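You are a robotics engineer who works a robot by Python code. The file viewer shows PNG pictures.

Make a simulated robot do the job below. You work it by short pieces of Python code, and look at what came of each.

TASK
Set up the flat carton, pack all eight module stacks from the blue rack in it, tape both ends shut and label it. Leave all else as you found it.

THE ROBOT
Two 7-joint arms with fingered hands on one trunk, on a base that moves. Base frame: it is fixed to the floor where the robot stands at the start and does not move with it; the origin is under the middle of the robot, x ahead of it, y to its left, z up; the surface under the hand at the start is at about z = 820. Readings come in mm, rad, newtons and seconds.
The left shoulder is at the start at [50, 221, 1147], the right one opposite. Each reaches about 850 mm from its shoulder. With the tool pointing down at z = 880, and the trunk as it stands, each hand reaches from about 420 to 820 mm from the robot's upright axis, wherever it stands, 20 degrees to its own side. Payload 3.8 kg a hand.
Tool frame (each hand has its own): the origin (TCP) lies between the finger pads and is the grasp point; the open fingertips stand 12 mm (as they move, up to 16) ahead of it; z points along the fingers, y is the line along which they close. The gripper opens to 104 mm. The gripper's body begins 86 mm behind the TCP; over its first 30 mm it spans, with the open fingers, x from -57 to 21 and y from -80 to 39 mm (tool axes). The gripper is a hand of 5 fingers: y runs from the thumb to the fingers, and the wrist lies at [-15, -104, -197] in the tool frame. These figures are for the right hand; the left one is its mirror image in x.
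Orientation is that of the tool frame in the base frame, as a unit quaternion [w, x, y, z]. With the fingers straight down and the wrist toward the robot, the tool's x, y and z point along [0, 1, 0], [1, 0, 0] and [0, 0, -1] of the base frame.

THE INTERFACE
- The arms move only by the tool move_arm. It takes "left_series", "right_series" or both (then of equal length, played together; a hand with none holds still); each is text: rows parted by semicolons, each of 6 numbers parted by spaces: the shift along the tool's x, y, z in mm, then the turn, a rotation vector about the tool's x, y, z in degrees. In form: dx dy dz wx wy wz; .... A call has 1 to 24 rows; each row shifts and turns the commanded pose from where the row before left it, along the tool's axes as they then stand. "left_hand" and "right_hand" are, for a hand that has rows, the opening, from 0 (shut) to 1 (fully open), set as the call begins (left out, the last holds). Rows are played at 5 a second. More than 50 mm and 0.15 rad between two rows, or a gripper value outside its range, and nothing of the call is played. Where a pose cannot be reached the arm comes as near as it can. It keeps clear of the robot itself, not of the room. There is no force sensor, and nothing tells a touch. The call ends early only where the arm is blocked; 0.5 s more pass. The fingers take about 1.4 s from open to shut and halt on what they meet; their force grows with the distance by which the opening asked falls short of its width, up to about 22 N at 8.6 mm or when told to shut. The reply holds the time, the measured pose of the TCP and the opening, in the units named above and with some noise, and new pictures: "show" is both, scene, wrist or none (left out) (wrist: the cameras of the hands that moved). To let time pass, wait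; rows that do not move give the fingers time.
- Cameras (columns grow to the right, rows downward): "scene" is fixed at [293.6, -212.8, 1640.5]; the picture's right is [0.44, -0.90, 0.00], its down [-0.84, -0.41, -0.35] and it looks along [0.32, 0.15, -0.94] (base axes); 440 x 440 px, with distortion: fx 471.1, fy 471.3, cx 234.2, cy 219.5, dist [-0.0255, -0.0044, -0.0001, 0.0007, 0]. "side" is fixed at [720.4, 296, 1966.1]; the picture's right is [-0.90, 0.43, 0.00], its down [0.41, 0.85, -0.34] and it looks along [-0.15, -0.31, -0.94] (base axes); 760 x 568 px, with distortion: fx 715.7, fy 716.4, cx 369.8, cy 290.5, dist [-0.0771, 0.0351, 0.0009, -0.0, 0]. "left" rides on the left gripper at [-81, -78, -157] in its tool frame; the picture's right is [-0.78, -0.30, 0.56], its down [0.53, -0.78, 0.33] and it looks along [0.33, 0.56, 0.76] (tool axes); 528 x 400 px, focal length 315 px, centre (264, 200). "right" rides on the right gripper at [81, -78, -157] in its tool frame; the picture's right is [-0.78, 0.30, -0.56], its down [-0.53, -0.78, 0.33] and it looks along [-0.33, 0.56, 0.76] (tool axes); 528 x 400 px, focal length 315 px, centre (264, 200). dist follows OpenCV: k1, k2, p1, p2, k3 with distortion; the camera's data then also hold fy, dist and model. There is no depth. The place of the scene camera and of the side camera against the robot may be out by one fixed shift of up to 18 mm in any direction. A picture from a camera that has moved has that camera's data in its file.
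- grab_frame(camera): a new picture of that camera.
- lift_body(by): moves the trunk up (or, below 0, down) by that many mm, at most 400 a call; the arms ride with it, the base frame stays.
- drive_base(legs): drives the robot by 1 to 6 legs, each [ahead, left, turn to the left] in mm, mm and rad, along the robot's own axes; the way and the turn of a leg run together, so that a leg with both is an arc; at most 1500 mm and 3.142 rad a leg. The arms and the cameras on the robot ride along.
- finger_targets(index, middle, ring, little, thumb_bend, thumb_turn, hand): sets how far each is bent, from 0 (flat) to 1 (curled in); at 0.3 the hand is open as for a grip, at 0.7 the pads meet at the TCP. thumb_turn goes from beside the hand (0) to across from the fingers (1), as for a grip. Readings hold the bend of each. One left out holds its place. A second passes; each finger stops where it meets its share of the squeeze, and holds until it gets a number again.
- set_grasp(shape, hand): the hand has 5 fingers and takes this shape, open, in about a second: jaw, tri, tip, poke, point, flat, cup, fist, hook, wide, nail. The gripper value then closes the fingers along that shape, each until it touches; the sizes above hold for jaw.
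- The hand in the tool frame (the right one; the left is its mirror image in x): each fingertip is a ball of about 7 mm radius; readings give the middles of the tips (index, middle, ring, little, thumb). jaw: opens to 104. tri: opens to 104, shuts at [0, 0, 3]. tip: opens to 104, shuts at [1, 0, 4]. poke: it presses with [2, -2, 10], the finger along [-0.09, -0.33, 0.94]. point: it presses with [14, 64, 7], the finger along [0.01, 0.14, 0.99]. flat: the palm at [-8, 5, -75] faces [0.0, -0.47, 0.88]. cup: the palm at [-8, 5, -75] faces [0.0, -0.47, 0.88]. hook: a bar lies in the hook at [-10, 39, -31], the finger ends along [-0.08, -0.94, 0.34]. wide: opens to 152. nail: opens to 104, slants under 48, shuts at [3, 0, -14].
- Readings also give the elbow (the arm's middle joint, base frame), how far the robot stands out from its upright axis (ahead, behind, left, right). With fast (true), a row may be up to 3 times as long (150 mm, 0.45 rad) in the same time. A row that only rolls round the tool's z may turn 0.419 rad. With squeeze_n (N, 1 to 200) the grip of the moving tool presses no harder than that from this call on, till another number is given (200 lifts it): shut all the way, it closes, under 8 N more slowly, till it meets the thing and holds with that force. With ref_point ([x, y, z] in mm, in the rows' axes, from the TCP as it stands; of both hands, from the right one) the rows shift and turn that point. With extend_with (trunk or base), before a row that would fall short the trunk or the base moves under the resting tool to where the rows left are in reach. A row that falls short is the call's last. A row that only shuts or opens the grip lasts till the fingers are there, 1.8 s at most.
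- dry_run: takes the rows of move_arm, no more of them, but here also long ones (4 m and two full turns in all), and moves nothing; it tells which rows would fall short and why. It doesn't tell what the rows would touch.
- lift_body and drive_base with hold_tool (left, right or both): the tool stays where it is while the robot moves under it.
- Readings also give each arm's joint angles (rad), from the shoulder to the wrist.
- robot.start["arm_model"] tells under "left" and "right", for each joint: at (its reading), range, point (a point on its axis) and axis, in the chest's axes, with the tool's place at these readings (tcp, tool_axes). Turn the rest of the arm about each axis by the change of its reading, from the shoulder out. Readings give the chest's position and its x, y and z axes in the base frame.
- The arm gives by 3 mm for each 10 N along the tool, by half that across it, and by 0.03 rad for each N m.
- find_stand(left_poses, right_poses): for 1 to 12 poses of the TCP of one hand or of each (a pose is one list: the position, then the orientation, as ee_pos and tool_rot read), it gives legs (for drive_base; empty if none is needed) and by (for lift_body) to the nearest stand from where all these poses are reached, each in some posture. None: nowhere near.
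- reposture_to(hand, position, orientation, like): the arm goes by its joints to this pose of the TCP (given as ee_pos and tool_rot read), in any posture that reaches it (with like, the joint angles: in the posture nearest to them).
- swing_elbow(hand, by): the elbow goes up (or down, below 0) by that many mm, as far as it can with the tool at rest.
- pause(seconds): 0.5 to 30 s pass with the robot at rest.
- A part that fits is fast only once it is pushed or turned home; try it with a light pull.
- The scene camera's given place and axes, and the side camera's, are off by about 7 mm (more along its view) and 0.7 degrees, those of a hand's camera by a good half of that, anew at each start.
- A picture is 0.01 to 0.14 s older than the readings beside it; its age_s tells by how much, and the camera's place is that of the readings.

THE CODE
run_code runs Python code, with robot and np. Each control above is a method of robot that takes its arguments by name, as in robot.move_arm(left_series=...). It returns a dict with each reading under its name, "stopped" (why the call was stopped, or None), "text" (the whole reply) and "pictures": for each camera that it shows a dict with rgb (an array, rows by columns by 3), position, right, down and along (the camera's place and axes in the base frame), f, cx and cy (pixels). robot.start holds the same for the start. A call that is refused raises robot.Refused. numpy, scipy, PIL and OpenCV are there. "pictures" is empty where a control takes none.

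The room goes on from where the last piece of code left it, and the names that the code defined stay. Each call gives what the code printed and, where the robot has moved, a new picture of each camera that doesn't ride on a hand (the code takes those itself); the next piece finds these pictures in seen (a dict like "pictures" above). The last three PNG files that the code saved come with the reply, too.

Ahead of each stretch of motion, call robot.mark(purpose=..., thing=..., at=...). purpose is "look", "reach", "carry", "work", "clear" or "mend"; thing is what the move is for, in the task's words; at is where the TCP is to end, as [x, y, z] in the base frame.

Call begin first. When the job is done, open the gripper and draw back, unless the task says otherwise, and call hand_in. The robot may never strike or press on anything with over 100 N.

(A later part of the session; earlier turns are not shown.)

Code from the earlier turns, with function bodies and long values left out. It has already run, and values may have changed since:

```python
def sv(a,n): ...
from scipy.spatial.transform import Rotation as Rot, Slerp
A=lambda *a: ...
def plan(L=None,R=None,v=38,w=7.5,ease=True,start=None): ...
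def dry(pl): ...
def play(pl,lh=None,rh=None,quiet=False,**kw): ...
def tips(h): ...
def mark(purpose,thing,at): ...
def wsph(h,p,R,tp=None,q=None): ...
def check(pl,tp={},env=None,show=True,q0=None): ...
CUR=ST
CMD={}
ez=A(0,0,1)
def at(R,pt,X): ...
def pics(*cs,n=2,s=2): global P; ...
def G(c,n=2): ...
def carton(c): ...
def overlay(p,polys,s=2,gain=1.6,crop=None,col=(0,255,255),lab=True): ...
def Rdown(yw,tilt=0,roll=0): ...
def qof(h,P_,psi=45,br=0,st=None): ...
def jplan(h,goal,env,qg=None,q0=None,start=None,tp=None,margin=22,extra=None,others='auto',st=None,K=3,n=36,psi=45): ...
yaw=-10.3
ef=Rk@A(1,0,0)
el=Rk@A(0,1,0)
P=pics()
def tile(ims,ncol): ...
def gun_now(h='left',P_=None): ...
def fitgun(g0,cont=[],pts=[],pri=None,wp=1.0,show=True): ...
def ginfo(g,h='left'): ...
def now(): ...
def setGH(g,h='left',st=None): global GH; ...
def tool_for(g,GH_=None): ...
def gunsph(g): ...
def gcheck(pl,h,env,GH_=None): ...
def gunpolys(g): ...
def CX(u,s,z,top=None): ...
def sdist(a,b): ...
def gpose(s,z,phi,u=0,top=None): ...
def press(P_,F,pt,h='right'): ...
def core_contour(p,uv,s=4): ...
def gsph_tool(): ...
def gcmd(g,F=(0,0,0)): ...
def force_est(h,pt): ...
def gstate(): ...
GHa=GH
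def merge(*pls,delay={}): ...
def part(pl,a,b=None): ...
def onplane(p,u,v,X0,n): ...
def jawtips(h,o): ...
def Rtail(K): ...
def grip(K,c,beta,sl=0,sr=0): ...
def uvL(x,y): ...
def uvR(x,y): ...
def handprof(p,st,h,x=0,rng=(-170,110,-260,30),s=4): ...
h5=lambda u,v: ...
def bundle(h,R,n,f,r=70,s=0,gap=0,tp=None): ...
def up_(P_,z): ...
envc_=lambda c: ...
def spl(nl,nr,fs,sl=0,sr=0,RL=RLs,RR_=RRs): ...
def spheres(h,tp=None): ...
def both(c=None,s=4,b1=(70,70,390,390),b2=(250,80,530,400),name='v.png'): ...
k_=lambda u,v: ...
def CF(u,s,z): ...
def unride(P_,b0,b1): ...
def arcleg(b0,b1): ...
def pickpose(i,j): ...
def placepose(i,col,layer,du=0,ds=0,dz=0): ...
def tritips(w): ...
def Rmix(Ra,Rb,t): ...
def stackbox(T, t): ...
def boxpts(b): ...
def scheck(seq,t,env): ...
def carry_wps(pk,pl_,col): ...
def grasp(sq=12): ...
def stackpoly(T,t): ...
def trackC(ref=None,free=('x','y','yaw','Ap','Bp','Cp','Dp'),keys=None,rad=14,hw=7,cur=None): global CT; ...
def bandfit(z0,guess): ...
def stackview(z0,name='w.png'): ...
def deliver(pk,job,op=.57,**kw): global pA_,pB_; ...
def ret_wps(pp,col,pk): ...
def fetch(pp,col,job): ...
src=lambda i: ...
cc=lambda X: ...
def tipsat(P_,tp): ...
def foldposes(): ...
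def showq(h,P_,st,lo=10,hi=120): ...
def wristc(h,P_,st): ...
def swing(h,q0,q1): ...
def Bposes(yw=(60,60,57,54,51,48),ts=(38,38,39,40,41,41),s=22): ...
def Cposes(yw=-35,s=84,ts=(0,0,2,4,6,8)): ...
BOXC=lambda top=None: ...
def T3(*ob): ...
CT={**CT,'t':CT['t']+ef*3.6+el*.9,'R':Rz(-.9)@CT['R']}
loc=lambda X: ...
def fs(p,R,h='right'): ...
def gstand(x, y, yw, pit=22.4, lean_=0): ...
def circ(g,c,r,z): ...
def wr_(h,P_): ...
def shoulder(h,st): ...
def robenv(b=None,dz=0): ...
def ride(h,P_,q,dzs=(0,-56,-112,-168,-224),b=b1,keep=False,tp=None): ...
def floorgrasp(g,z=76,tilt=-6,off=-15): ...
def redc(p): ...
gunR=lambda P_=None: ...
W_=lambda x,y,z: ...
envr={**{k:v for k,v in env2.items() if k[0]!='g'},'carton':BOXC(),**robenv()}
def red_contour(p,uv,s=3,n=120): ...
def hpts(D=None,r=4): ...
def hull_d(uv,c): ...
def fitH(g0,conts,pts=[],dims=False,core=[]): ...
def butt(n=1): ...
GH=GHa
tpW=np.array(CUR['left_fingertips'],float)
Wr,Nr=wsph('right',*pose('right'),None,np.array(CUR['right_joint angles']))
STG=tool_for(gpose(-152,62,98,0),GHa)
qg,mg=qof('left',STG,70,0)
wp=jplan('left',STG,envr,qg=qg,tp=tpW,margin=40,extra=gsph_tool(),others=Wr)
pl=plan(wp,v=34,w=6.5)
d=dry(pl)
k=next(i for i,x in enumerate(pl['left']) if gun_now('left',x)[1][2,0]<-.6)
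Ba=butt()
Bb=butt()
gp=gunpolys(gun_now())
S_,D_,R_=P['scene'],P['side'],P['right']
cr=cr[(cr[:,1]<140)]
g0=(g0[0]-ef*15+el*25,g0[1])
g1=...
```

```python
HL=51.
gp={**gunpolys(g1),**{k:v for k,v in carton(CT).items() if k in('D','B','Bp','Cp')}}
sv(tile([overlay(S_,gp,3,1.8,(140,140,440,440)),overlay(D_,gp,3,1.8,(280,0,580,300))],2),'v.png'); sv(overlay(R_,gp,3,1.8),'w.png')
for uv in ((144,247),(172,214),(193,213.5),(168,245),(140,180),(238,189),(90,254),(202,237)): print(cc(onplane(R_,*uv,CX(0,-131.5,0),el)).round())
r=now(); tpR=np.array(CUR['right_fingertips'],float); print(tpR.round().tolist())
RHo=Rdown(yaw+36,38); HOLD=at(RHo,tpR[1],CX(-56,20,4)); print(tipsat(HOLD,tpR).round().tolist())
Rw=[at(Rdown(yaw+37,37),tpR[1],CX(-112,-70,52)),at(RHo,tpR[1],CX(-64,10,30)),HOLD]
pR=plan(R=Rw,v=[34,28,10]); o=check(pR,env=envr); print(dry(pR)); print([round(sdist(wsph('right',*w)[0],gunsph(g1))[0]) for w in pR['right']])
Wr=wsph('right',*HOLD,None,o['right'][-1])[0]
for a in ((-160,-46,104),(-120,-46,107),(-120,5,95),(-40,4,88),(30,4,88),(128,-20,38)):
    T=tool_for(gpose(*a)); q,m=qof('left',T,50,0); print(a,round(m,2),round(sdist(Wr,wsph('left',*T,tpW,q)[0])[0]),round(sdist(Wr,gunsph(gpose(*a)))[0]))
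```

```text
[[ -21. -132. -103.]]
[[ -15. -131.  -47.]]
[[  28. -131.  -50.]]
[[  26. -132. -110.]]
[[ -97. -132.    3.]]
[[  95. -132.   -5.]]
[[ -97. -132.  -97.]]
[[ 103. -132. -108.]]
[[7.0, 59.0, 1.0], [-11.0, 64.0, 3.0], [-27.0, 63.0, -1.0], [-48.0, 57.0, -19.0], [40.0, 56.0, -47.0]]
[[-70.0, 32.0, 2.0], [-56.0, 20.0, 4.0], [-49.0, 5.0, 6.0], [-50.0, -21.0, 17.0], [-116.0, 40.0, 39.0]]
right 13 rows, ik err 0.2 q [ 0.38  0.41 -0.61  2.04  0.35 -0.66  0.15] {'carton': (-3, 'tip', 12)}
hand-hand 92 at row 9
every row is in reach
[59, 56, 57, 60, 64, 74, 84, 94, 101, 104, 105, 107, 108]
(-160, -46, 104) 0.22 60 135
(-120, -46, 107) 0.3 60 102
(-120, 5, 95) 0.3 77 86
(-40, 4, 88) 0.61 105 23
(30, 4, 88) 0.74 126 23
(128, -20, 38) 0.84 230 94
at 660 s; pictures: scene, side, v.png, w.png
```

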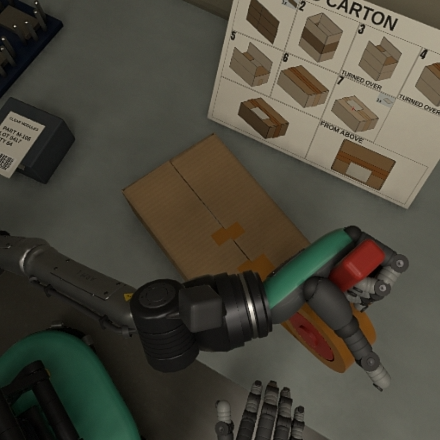

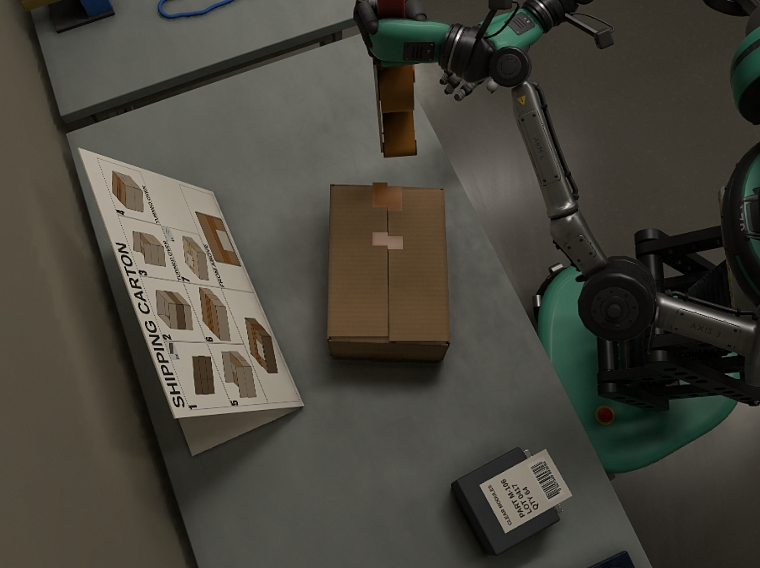

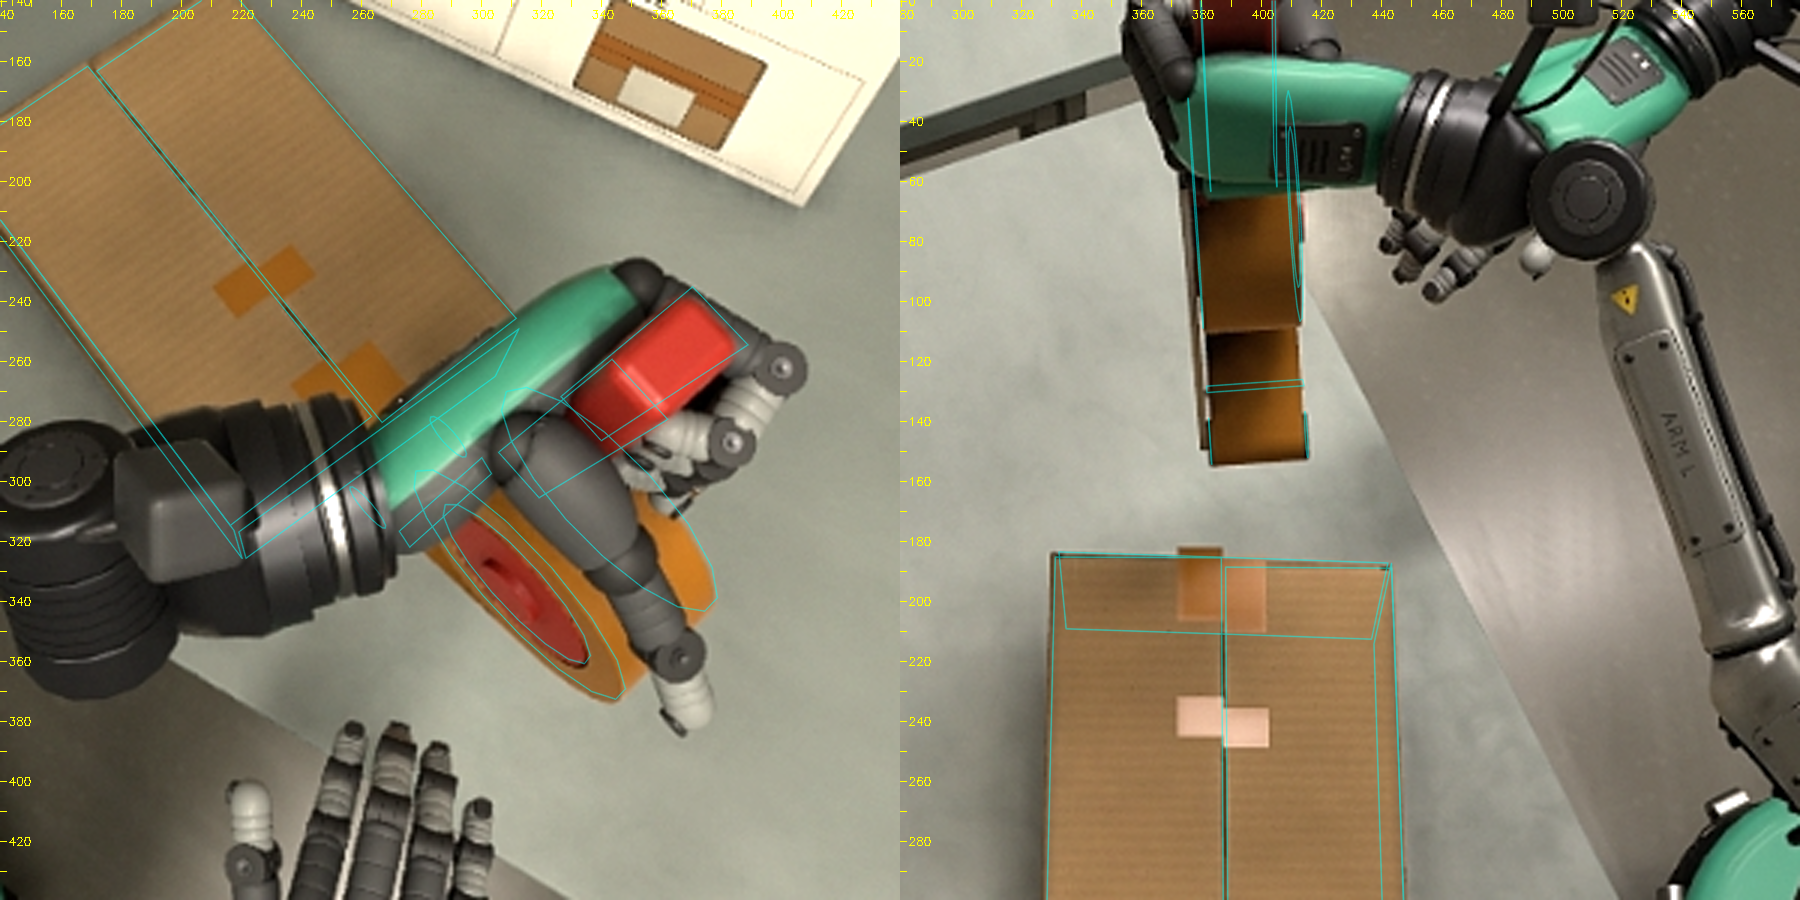

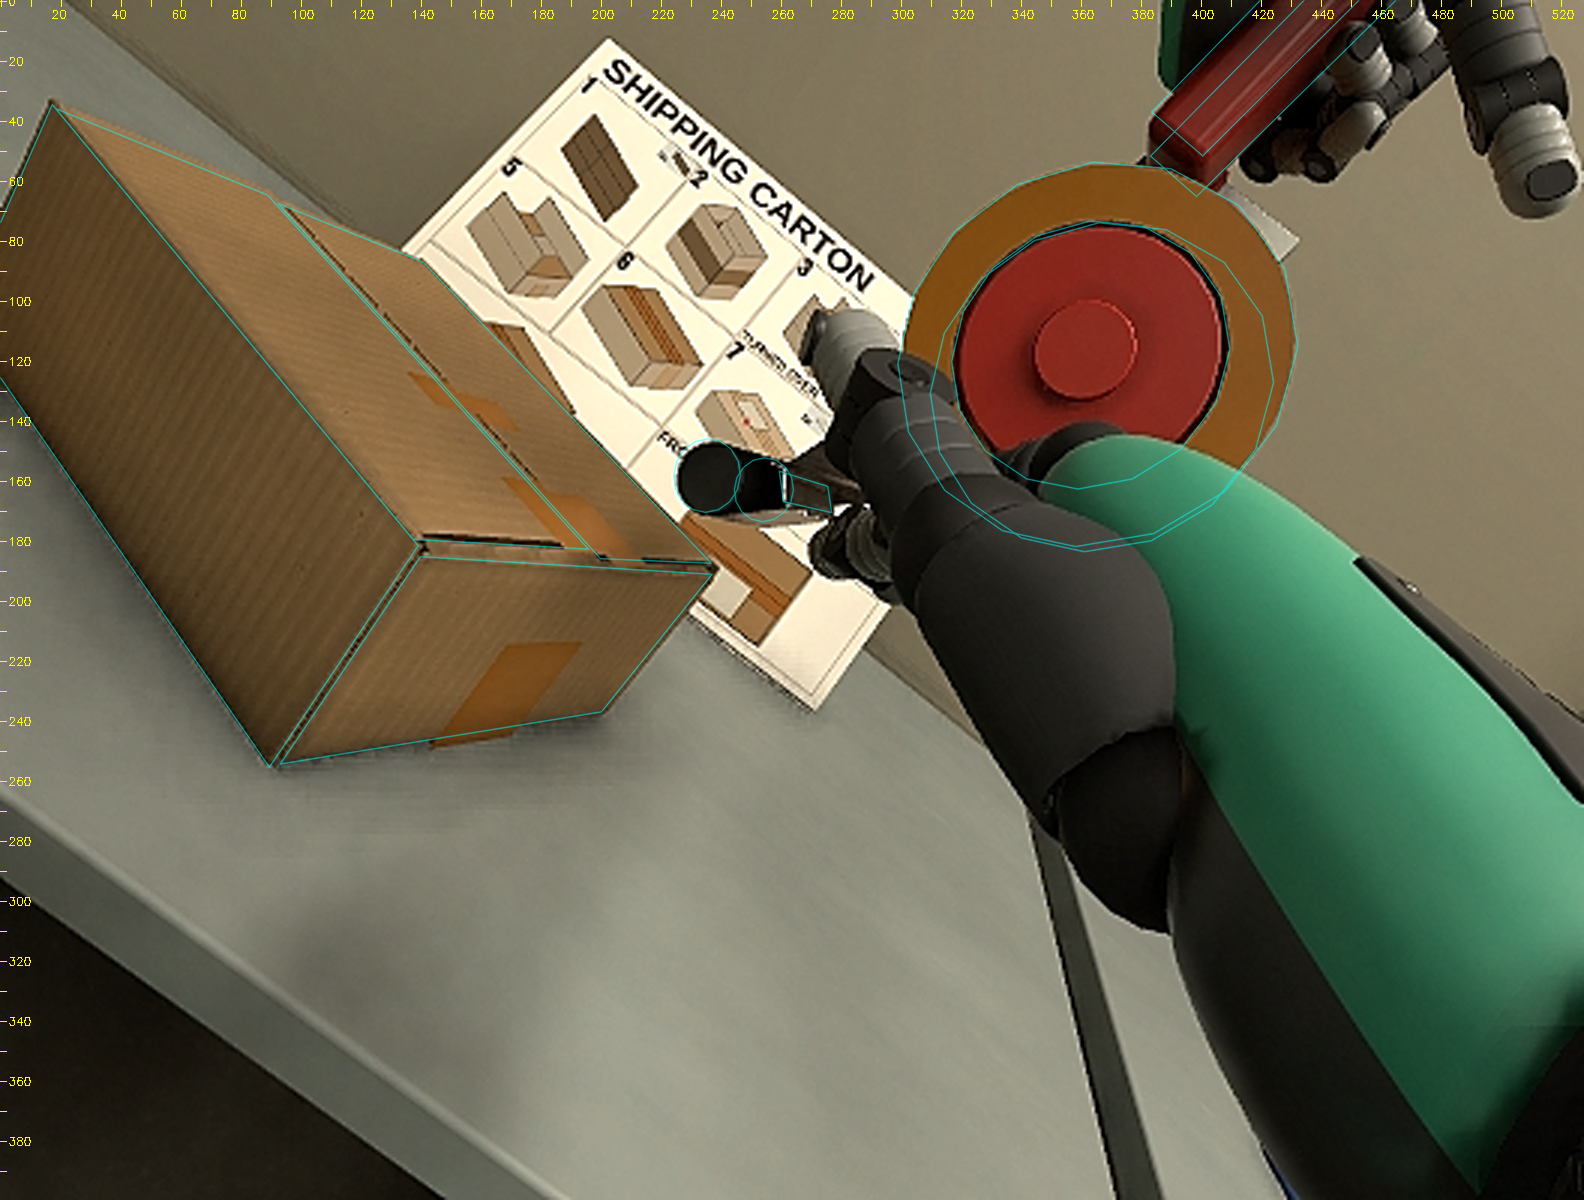

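```python
HOLDp=(HOLD[0]-ez*7,Rot.from_rotvec(-RHo[:,0]*np.radians(-0.0)).as_matrix()@HOLD[1])
pR=plan(R=Rw[:2]+[HOLDp],v=[34,28,9])
Lw=[tool_for(gpose(-166,10,99,0)),tool_for(gpose(-160,-46,101,1))]
pL=plan(L=Lw,v=[14,14],w=3)
pl=merge(pR,pL,delay={'left':max(0,len(pR['right'])-len(pL['left']))}); o=check(pl,env=envr); gcheck(pl,'left',envr); d=dry(pl); print(d); assert 'every' in d
mark('reach','tape on the carton top',Lw[-1][0]); play(pl); gstate(); print(cc(tips('right')).round(1).tolist(),force_est('right',tips('right')[1]),CUR['left_bend'])
def look3(c1=(170,190,400,420),c2=(300,50,530,280)):
    pics(n=2); gp=gunpolys(gun_now())
    sv(tile([overlay(P['scene'],gp,4,1.8,c1),overlay(P['side'],gp,4,1.8,c2)],2),'v.png'); print('butt',butt())
look3()
```

```text
right 14 rows, ik err 0.2 q [ 0.37  0.41 -0.61  2.03  0.35 -0.64  0.15] {'carton': (-10, 'tip', 13)}
left 14 rows, ik err 0.3 q [ 1.23 -0.23 -0.98  1.04 -0.36 -0.67  2.42] {}
hand-hand 49 at row 13
gun clearance {'carton': (15, 13)}
every row is in reach
right t=663.9 pos [415.8 -15.4 892.4] err [ 0.68 -1.32  6.38] rot err [ 0.28 -1.03 -0.22] w 43.5 bend [0.28, 0.27, 0.28, 0.28, 0.33, 0.15] q [ 0.35  0.39 -0.58  2.04  0.36 -0.63  0.11]
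left t=663.9 pos [ 417.8 -337.3 1101.8] err [1.   0.3  0.24] rot err [ 0.17 -0.01 -0.16] w 70.5 bend [0.99, 0.99, 0.97, 0.87, 0.0, 1.0] q [ 1.51 -0.13 -1.42  1.04 -0.16 -0.73  2.81]
roller u,s,z [   1.9 -158.6  -45.3] phi 101.2 axis [ 1. -0. -0.] M(u,s,z) [ 0.09  0.04 -0.09] Fperp [-0.1  0.1 -0.1]
[[-68.0, 32.1, 4.4], [-55.8, 18.8, 4.5], [-48.1, 4.2, 5.6], [-49.2, -22.6, 16.8], [-115.9, 38.2, 38.8]] (array([ 0.16, -0.6 , -0.13]), array([ 0.52, -0.35,  2.33])) [0.99, 0.99, 0.97, 0.87, 0.0, 1.0]
butt [  32.5   74.7 4274.1]
at 664 s; pictures: scene, side, v.png
```

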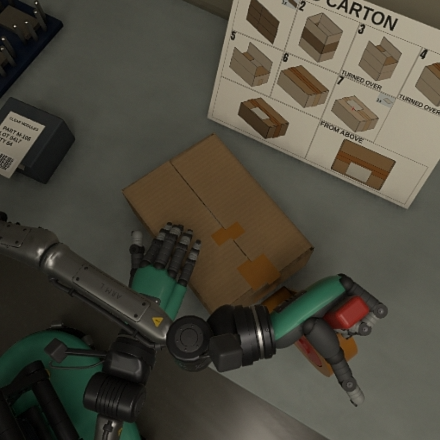

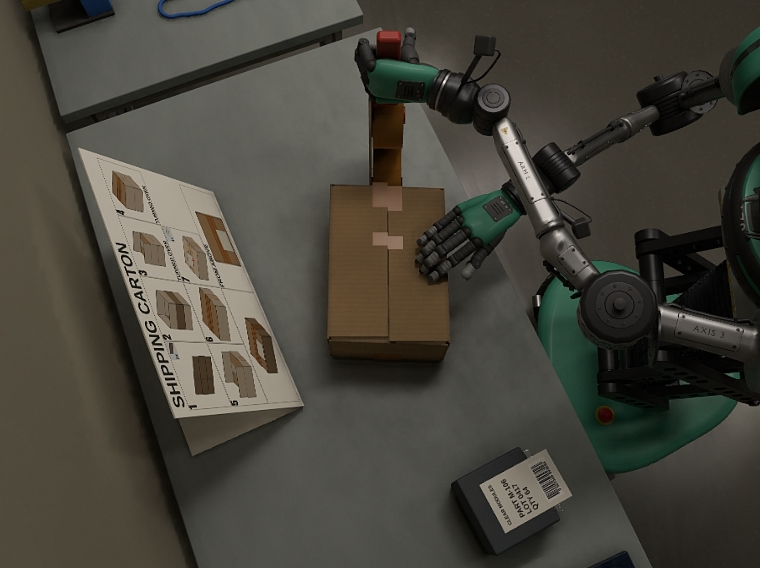

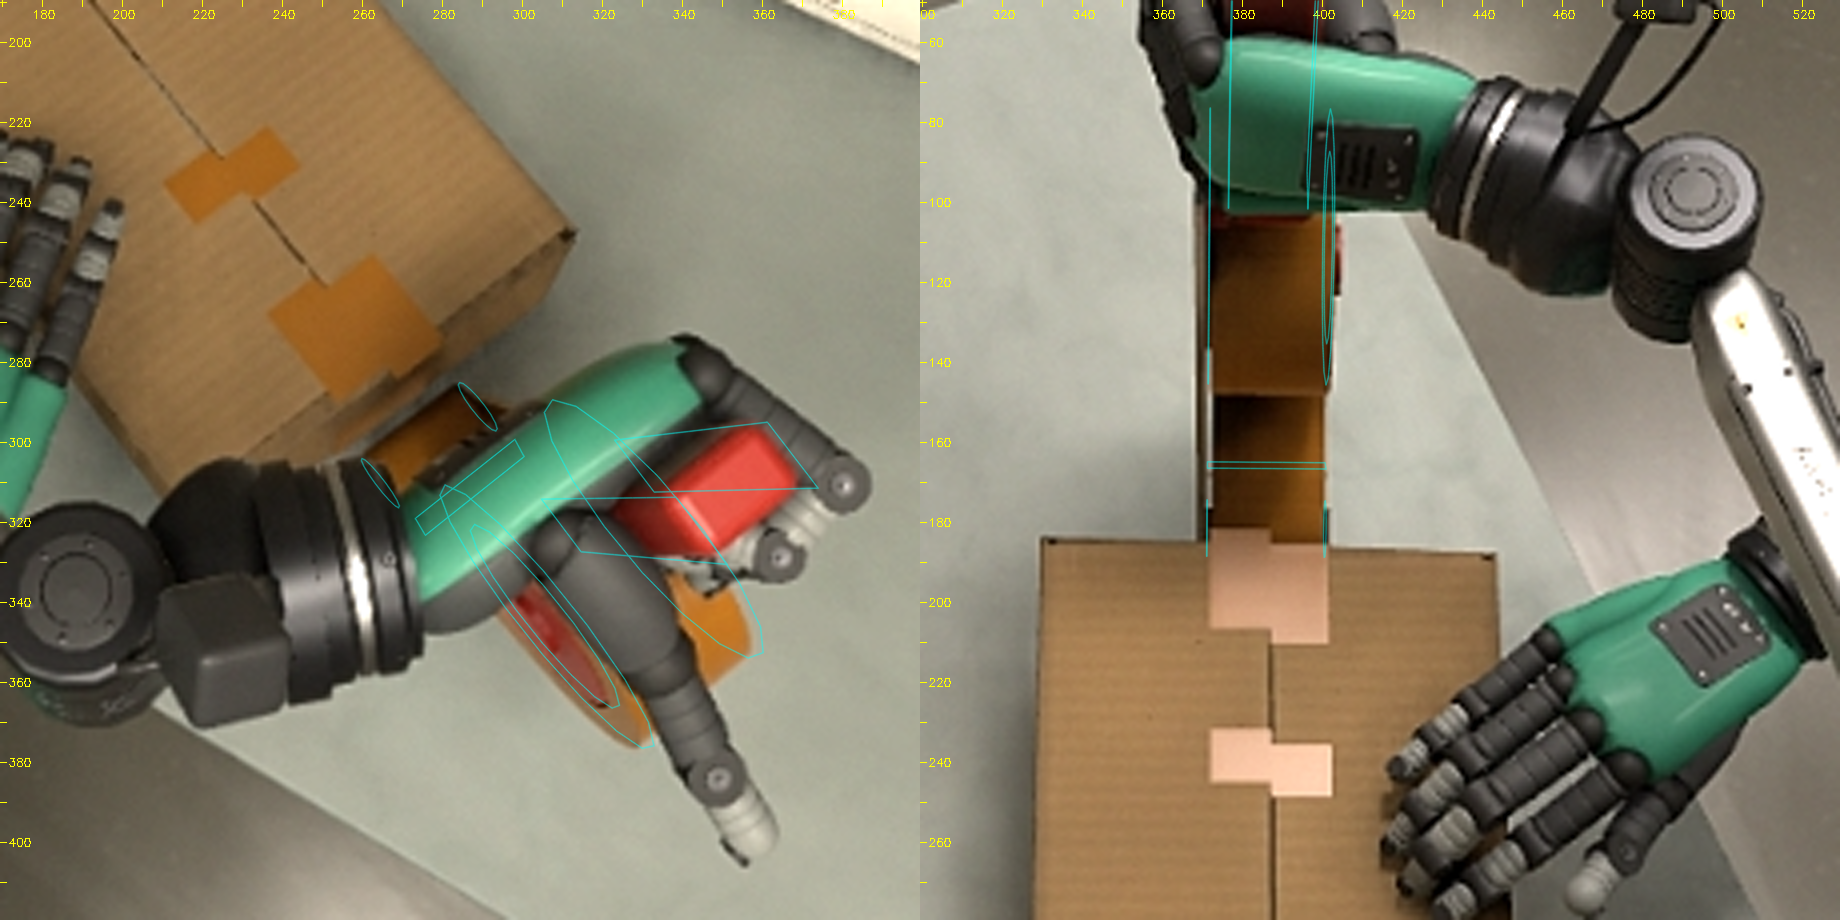

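```python
import inspect
look3()
gstate()
import os
print(os.listdir('/workdir/runs/start0')[:40])
x=G('left',1)['rgb']; y=G('right',1)['rgb']
sv(tile([x,y],2),'w.png')
```

```text
butt [  32.5   74.8 4271.7]
roller u,s,z [   1.9 -158.6  -45.3] phi 101.2 axis [ 1. -0. -0.] M(u,s,z) [ 0.09  0.04 -0.09] Fperp [-0.1  0.1 -0.1]
['now.json', '.link', 'lib3.py', '.new', 'a.png', 'lib4.py', '.mark', 'c2.png', 'c.png', 'scene.png', 'w.png', 'v2.png', '.shown', 'v.png', 'board.png', 'gun_fit.png', 'z.png', 'lib.py', 'lib2.py', 'printed.txt', 'c1.png', 'left.png', 'board2.png', 'pics', 'o.png', 'x.png', 'side.png', 'b.png', 'right.png']
at 664 s; pictures: v.png, w.png
```

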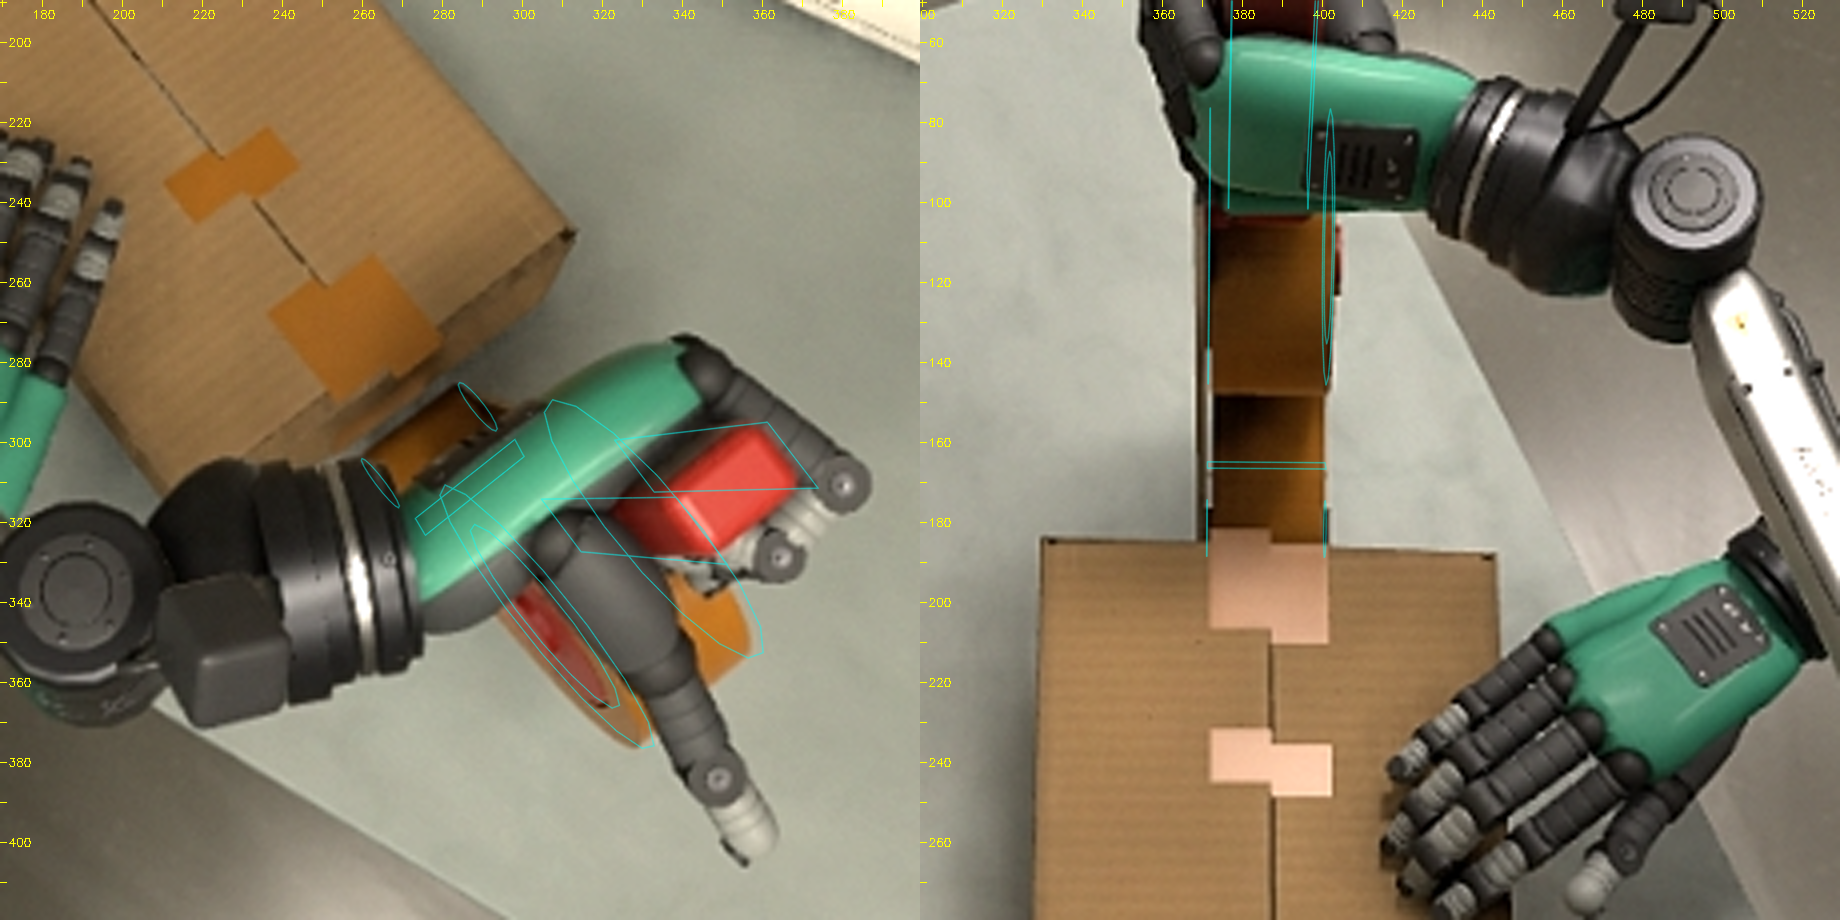

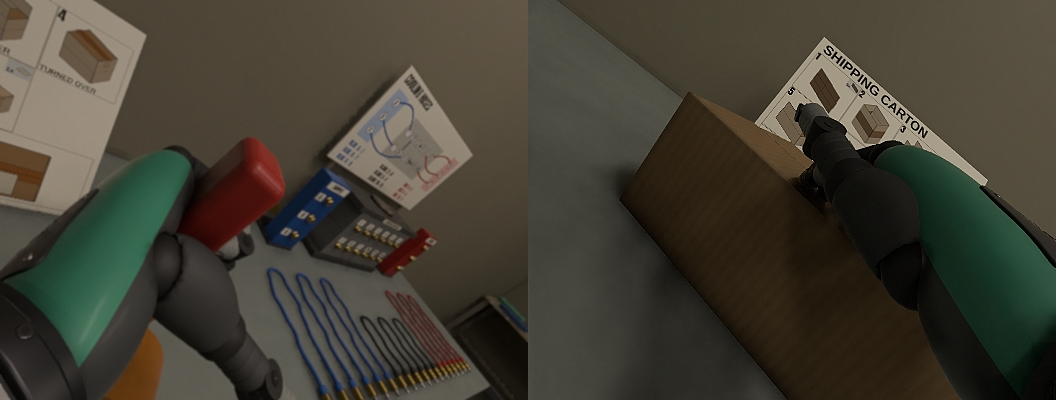

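View /workdir/runs/start0/board2.png

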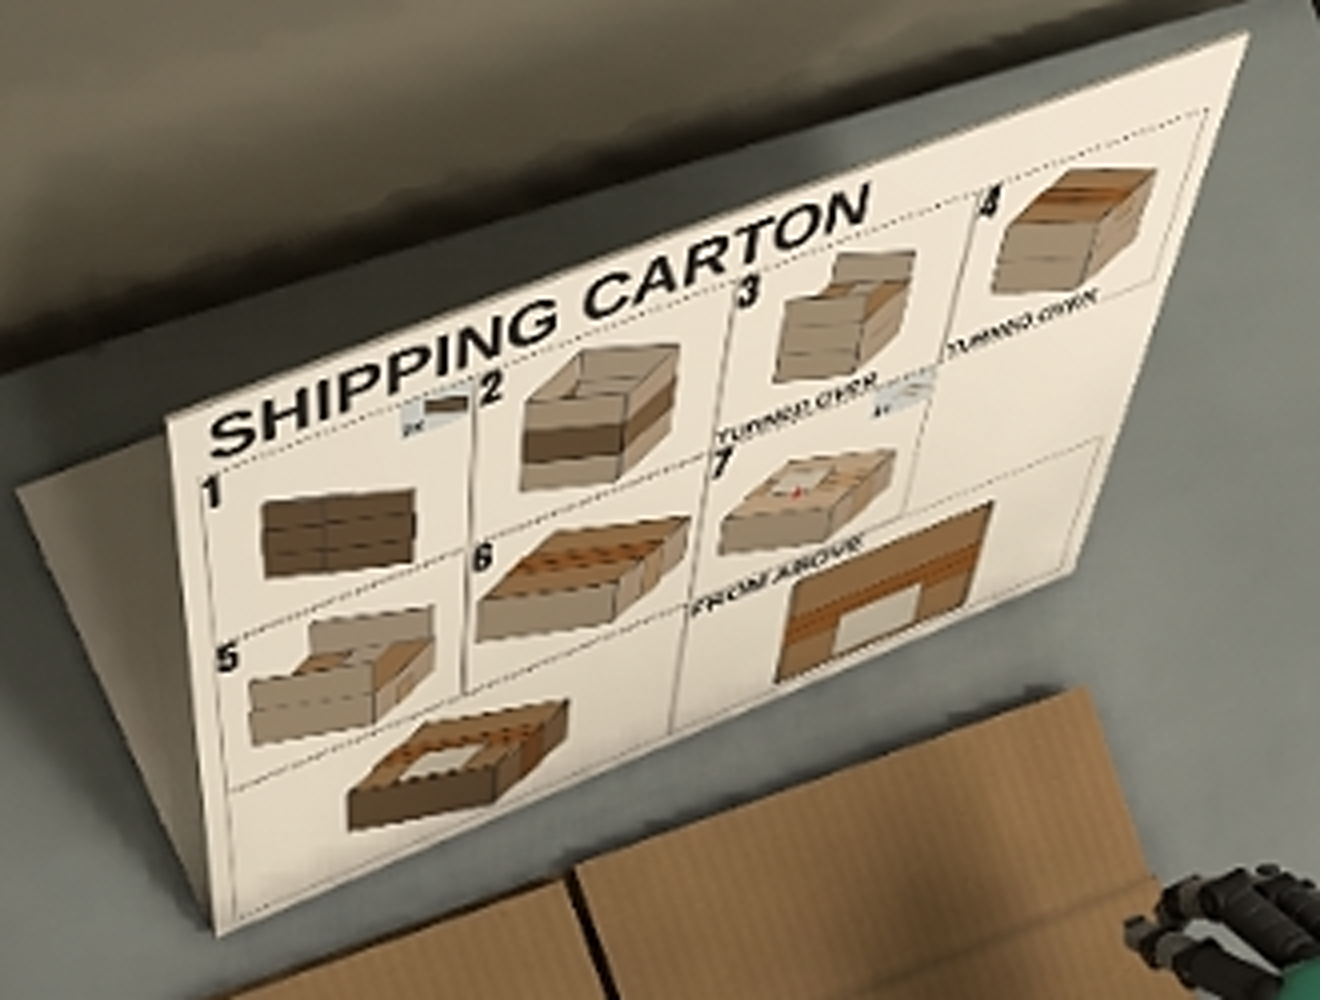

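View /workdir/runs/start0/board.png

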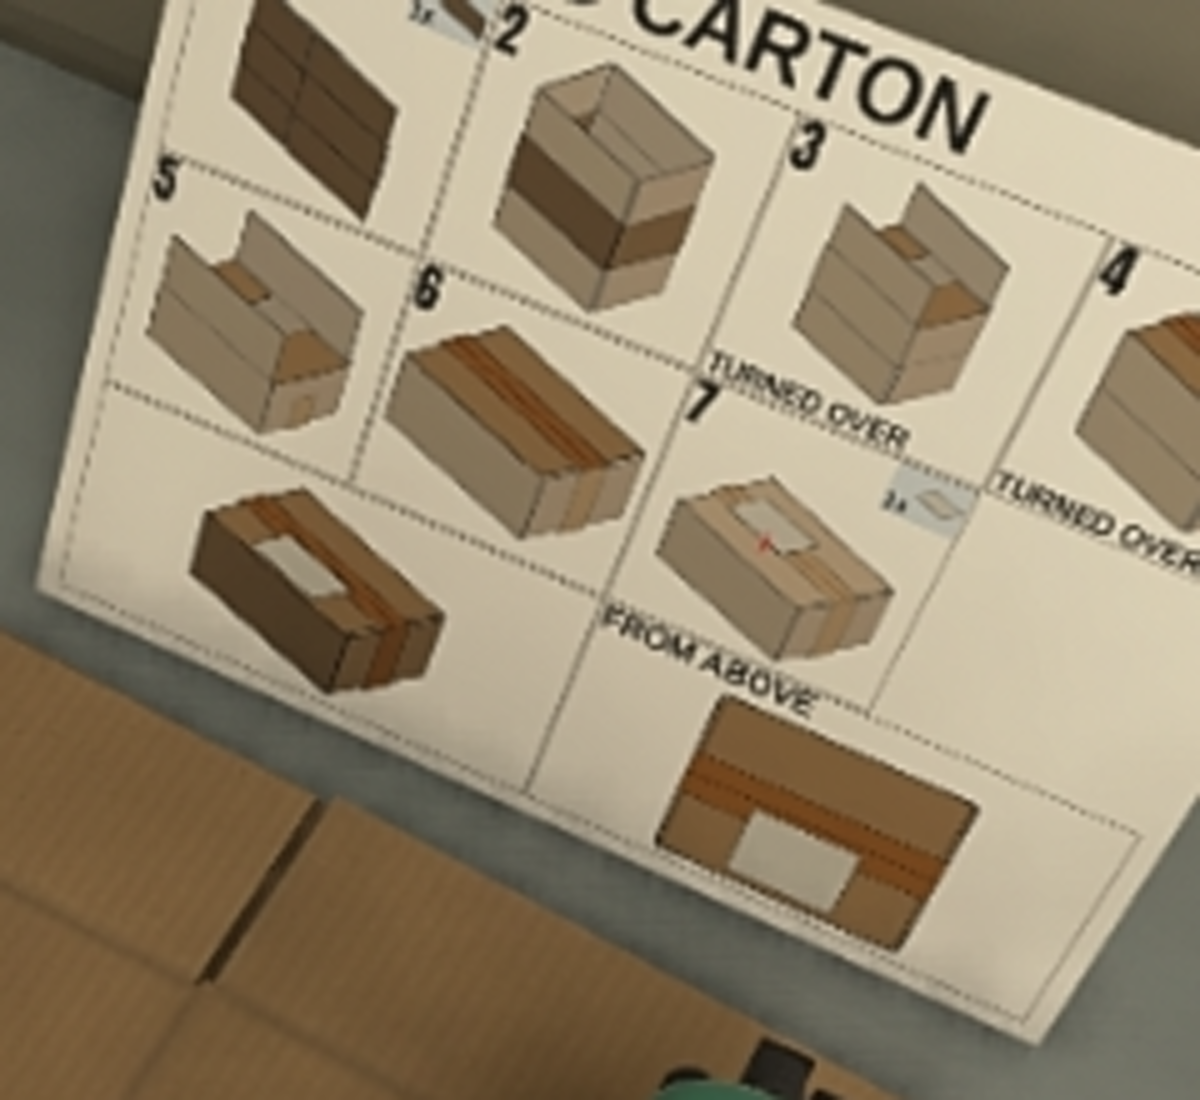

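```python
print(cc(tips('right')).round(1).tolist(),force_est('right',tips('right')[1]))
R0c=CMD['right']
Rp=press(CMD['right'],A(0,0,4.),tips('right')[1],'right'); print(Rp[0]-R0c[0])
T1=gcmd(gpose(-126,-47,103,1),-el*4)
pl=plan(L=[T1],R=[Rp],v=7,w=2); d=dry(pl); print(d, len(pl['left'])); assert 'every' in d
mark('work','tape on the carton top',T1[0]); play(pl); gstate(); print(cc(tips('right')).round(1).tolist(),force_est('right',tips('right')[1]))
look3()
```

```text
[[-68.0, 32.1, 4.4], [-55.8, 18.8, 4.5], [-48.1, 4.2, 5.6], [-49.2, -22.6, 16.8], [-115.9, 38.2, 38.8]] (array([ 0.16, -0.6 , -0.13]), array([ 0.52, -0.35,  2.33]))
[-2.84 -0.53 -6.8 ]
every row is in reach 6
left t=665.6 pos [ 431.2 -312.9 1093.3] err [-0.89 -1.44  0.93] rot err [-1.26  0.82  0.22] w 71.5 bend [0.99, 0.99, 0.96, 0.88, 0.0, 1.0] q [ 1.5  -0.04 -1.43  1.15 -0.13 -0.78  2.77]
right t=665.6 pos [412.7 -14.4 889.7] err [ 0.42  0.21 10.48] rot err [ 0.27 -2.02 -0.22] w 43.5 bend [0.26, 0.26, 0.28, 0.28, 0.33, 0.16] q [ 0.35  0.39 -0.58  2.04  0.36 -0.65  0.11]
roller u,s,z [  -0.6 -124.6  -49.3] phi 103.0 axis [ 1.    0.02 -0.  ] M(u,s,z) [-0.87  0.11  0.13] Fperp [-0.4 -2.5 -0.3]
[[-68.8, 31.9, 4.4], [-56.9, 19.9, 3.2], [-50.6, 2.7, 3.4], [-51.9, -22.6, 13.8], [-118.4, 38.5, 35.7]] (array([ 0.16, -1.17, -0.13]), array([ 0.95, -0.34,  4.41]))
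butt [  27.    68.4 4024. ]
at 666 s; pictures: scene, side, v.png
```

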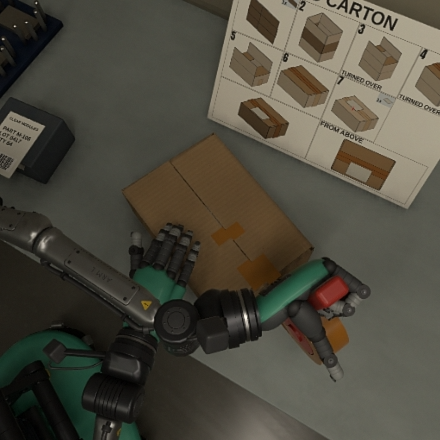

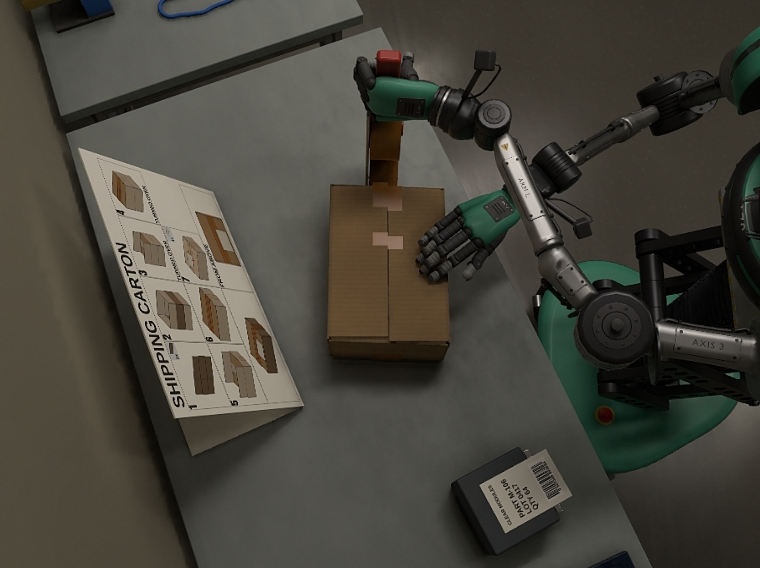

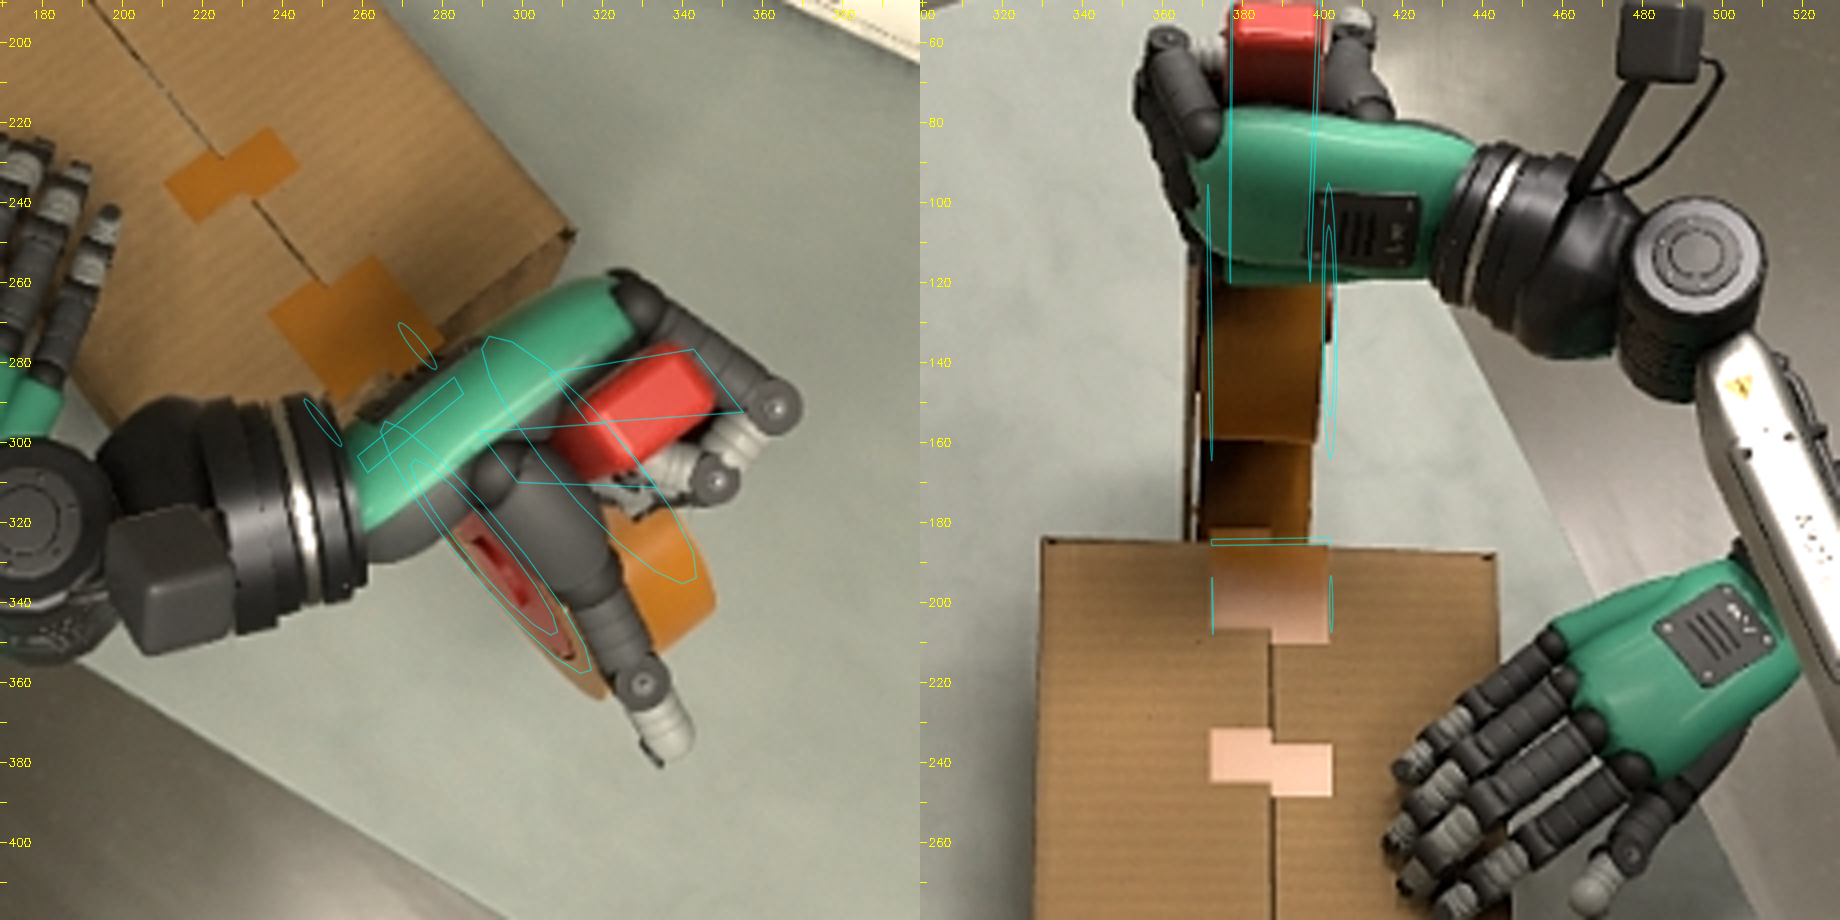

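```python
T2=gcmd(gpose(-110,-49,106,-2),-el*5)
pl=plan(L=[T2],v=6,w=2); d=dry(pl); print(d, len(pl['left'])); assert 'every' in d
play(pl); gstate(); print(cc(tips('right')).round(1).tolist(),force_est('right',tips('right')[1]))
look3()
```

```text
every row is in reach 3
left t=666.7 pos [ 431.5 -307.1 1083.9] err [-1.05 -2.16  1.93] rot err [-1.81  0.83  0.4 ] w 72.4 bend [0.99, 0.98, 0.95, 0.89, 0.0, 1.0] q [ 1.47 -0.02 -1.41  1.19 -0.13 -0.81  2.69]
roller u,s,z [  -3.4 -108.8  -51.6] phi 105.9 axis [1.   0.03 0.  ] M(u,s,z) [-1.16 -0.03  0.23] Fperp [ 0.  -3.2 -0.3]
[[-70.2, 32.7, 4.5], [-57.2, 21.8, 2.8], [-50.5, 5.0, 2.6], [-52.2, -20.6, 14.5], [-118.9, 40.3, 36.2]] (array([ 0.15, -1.28, -0.08]), array([ 0.99, -0.18,  4.79]))
butt [  23.9   65.1 3836.5]
at 667 s; pictures: scene, side, v.png
```

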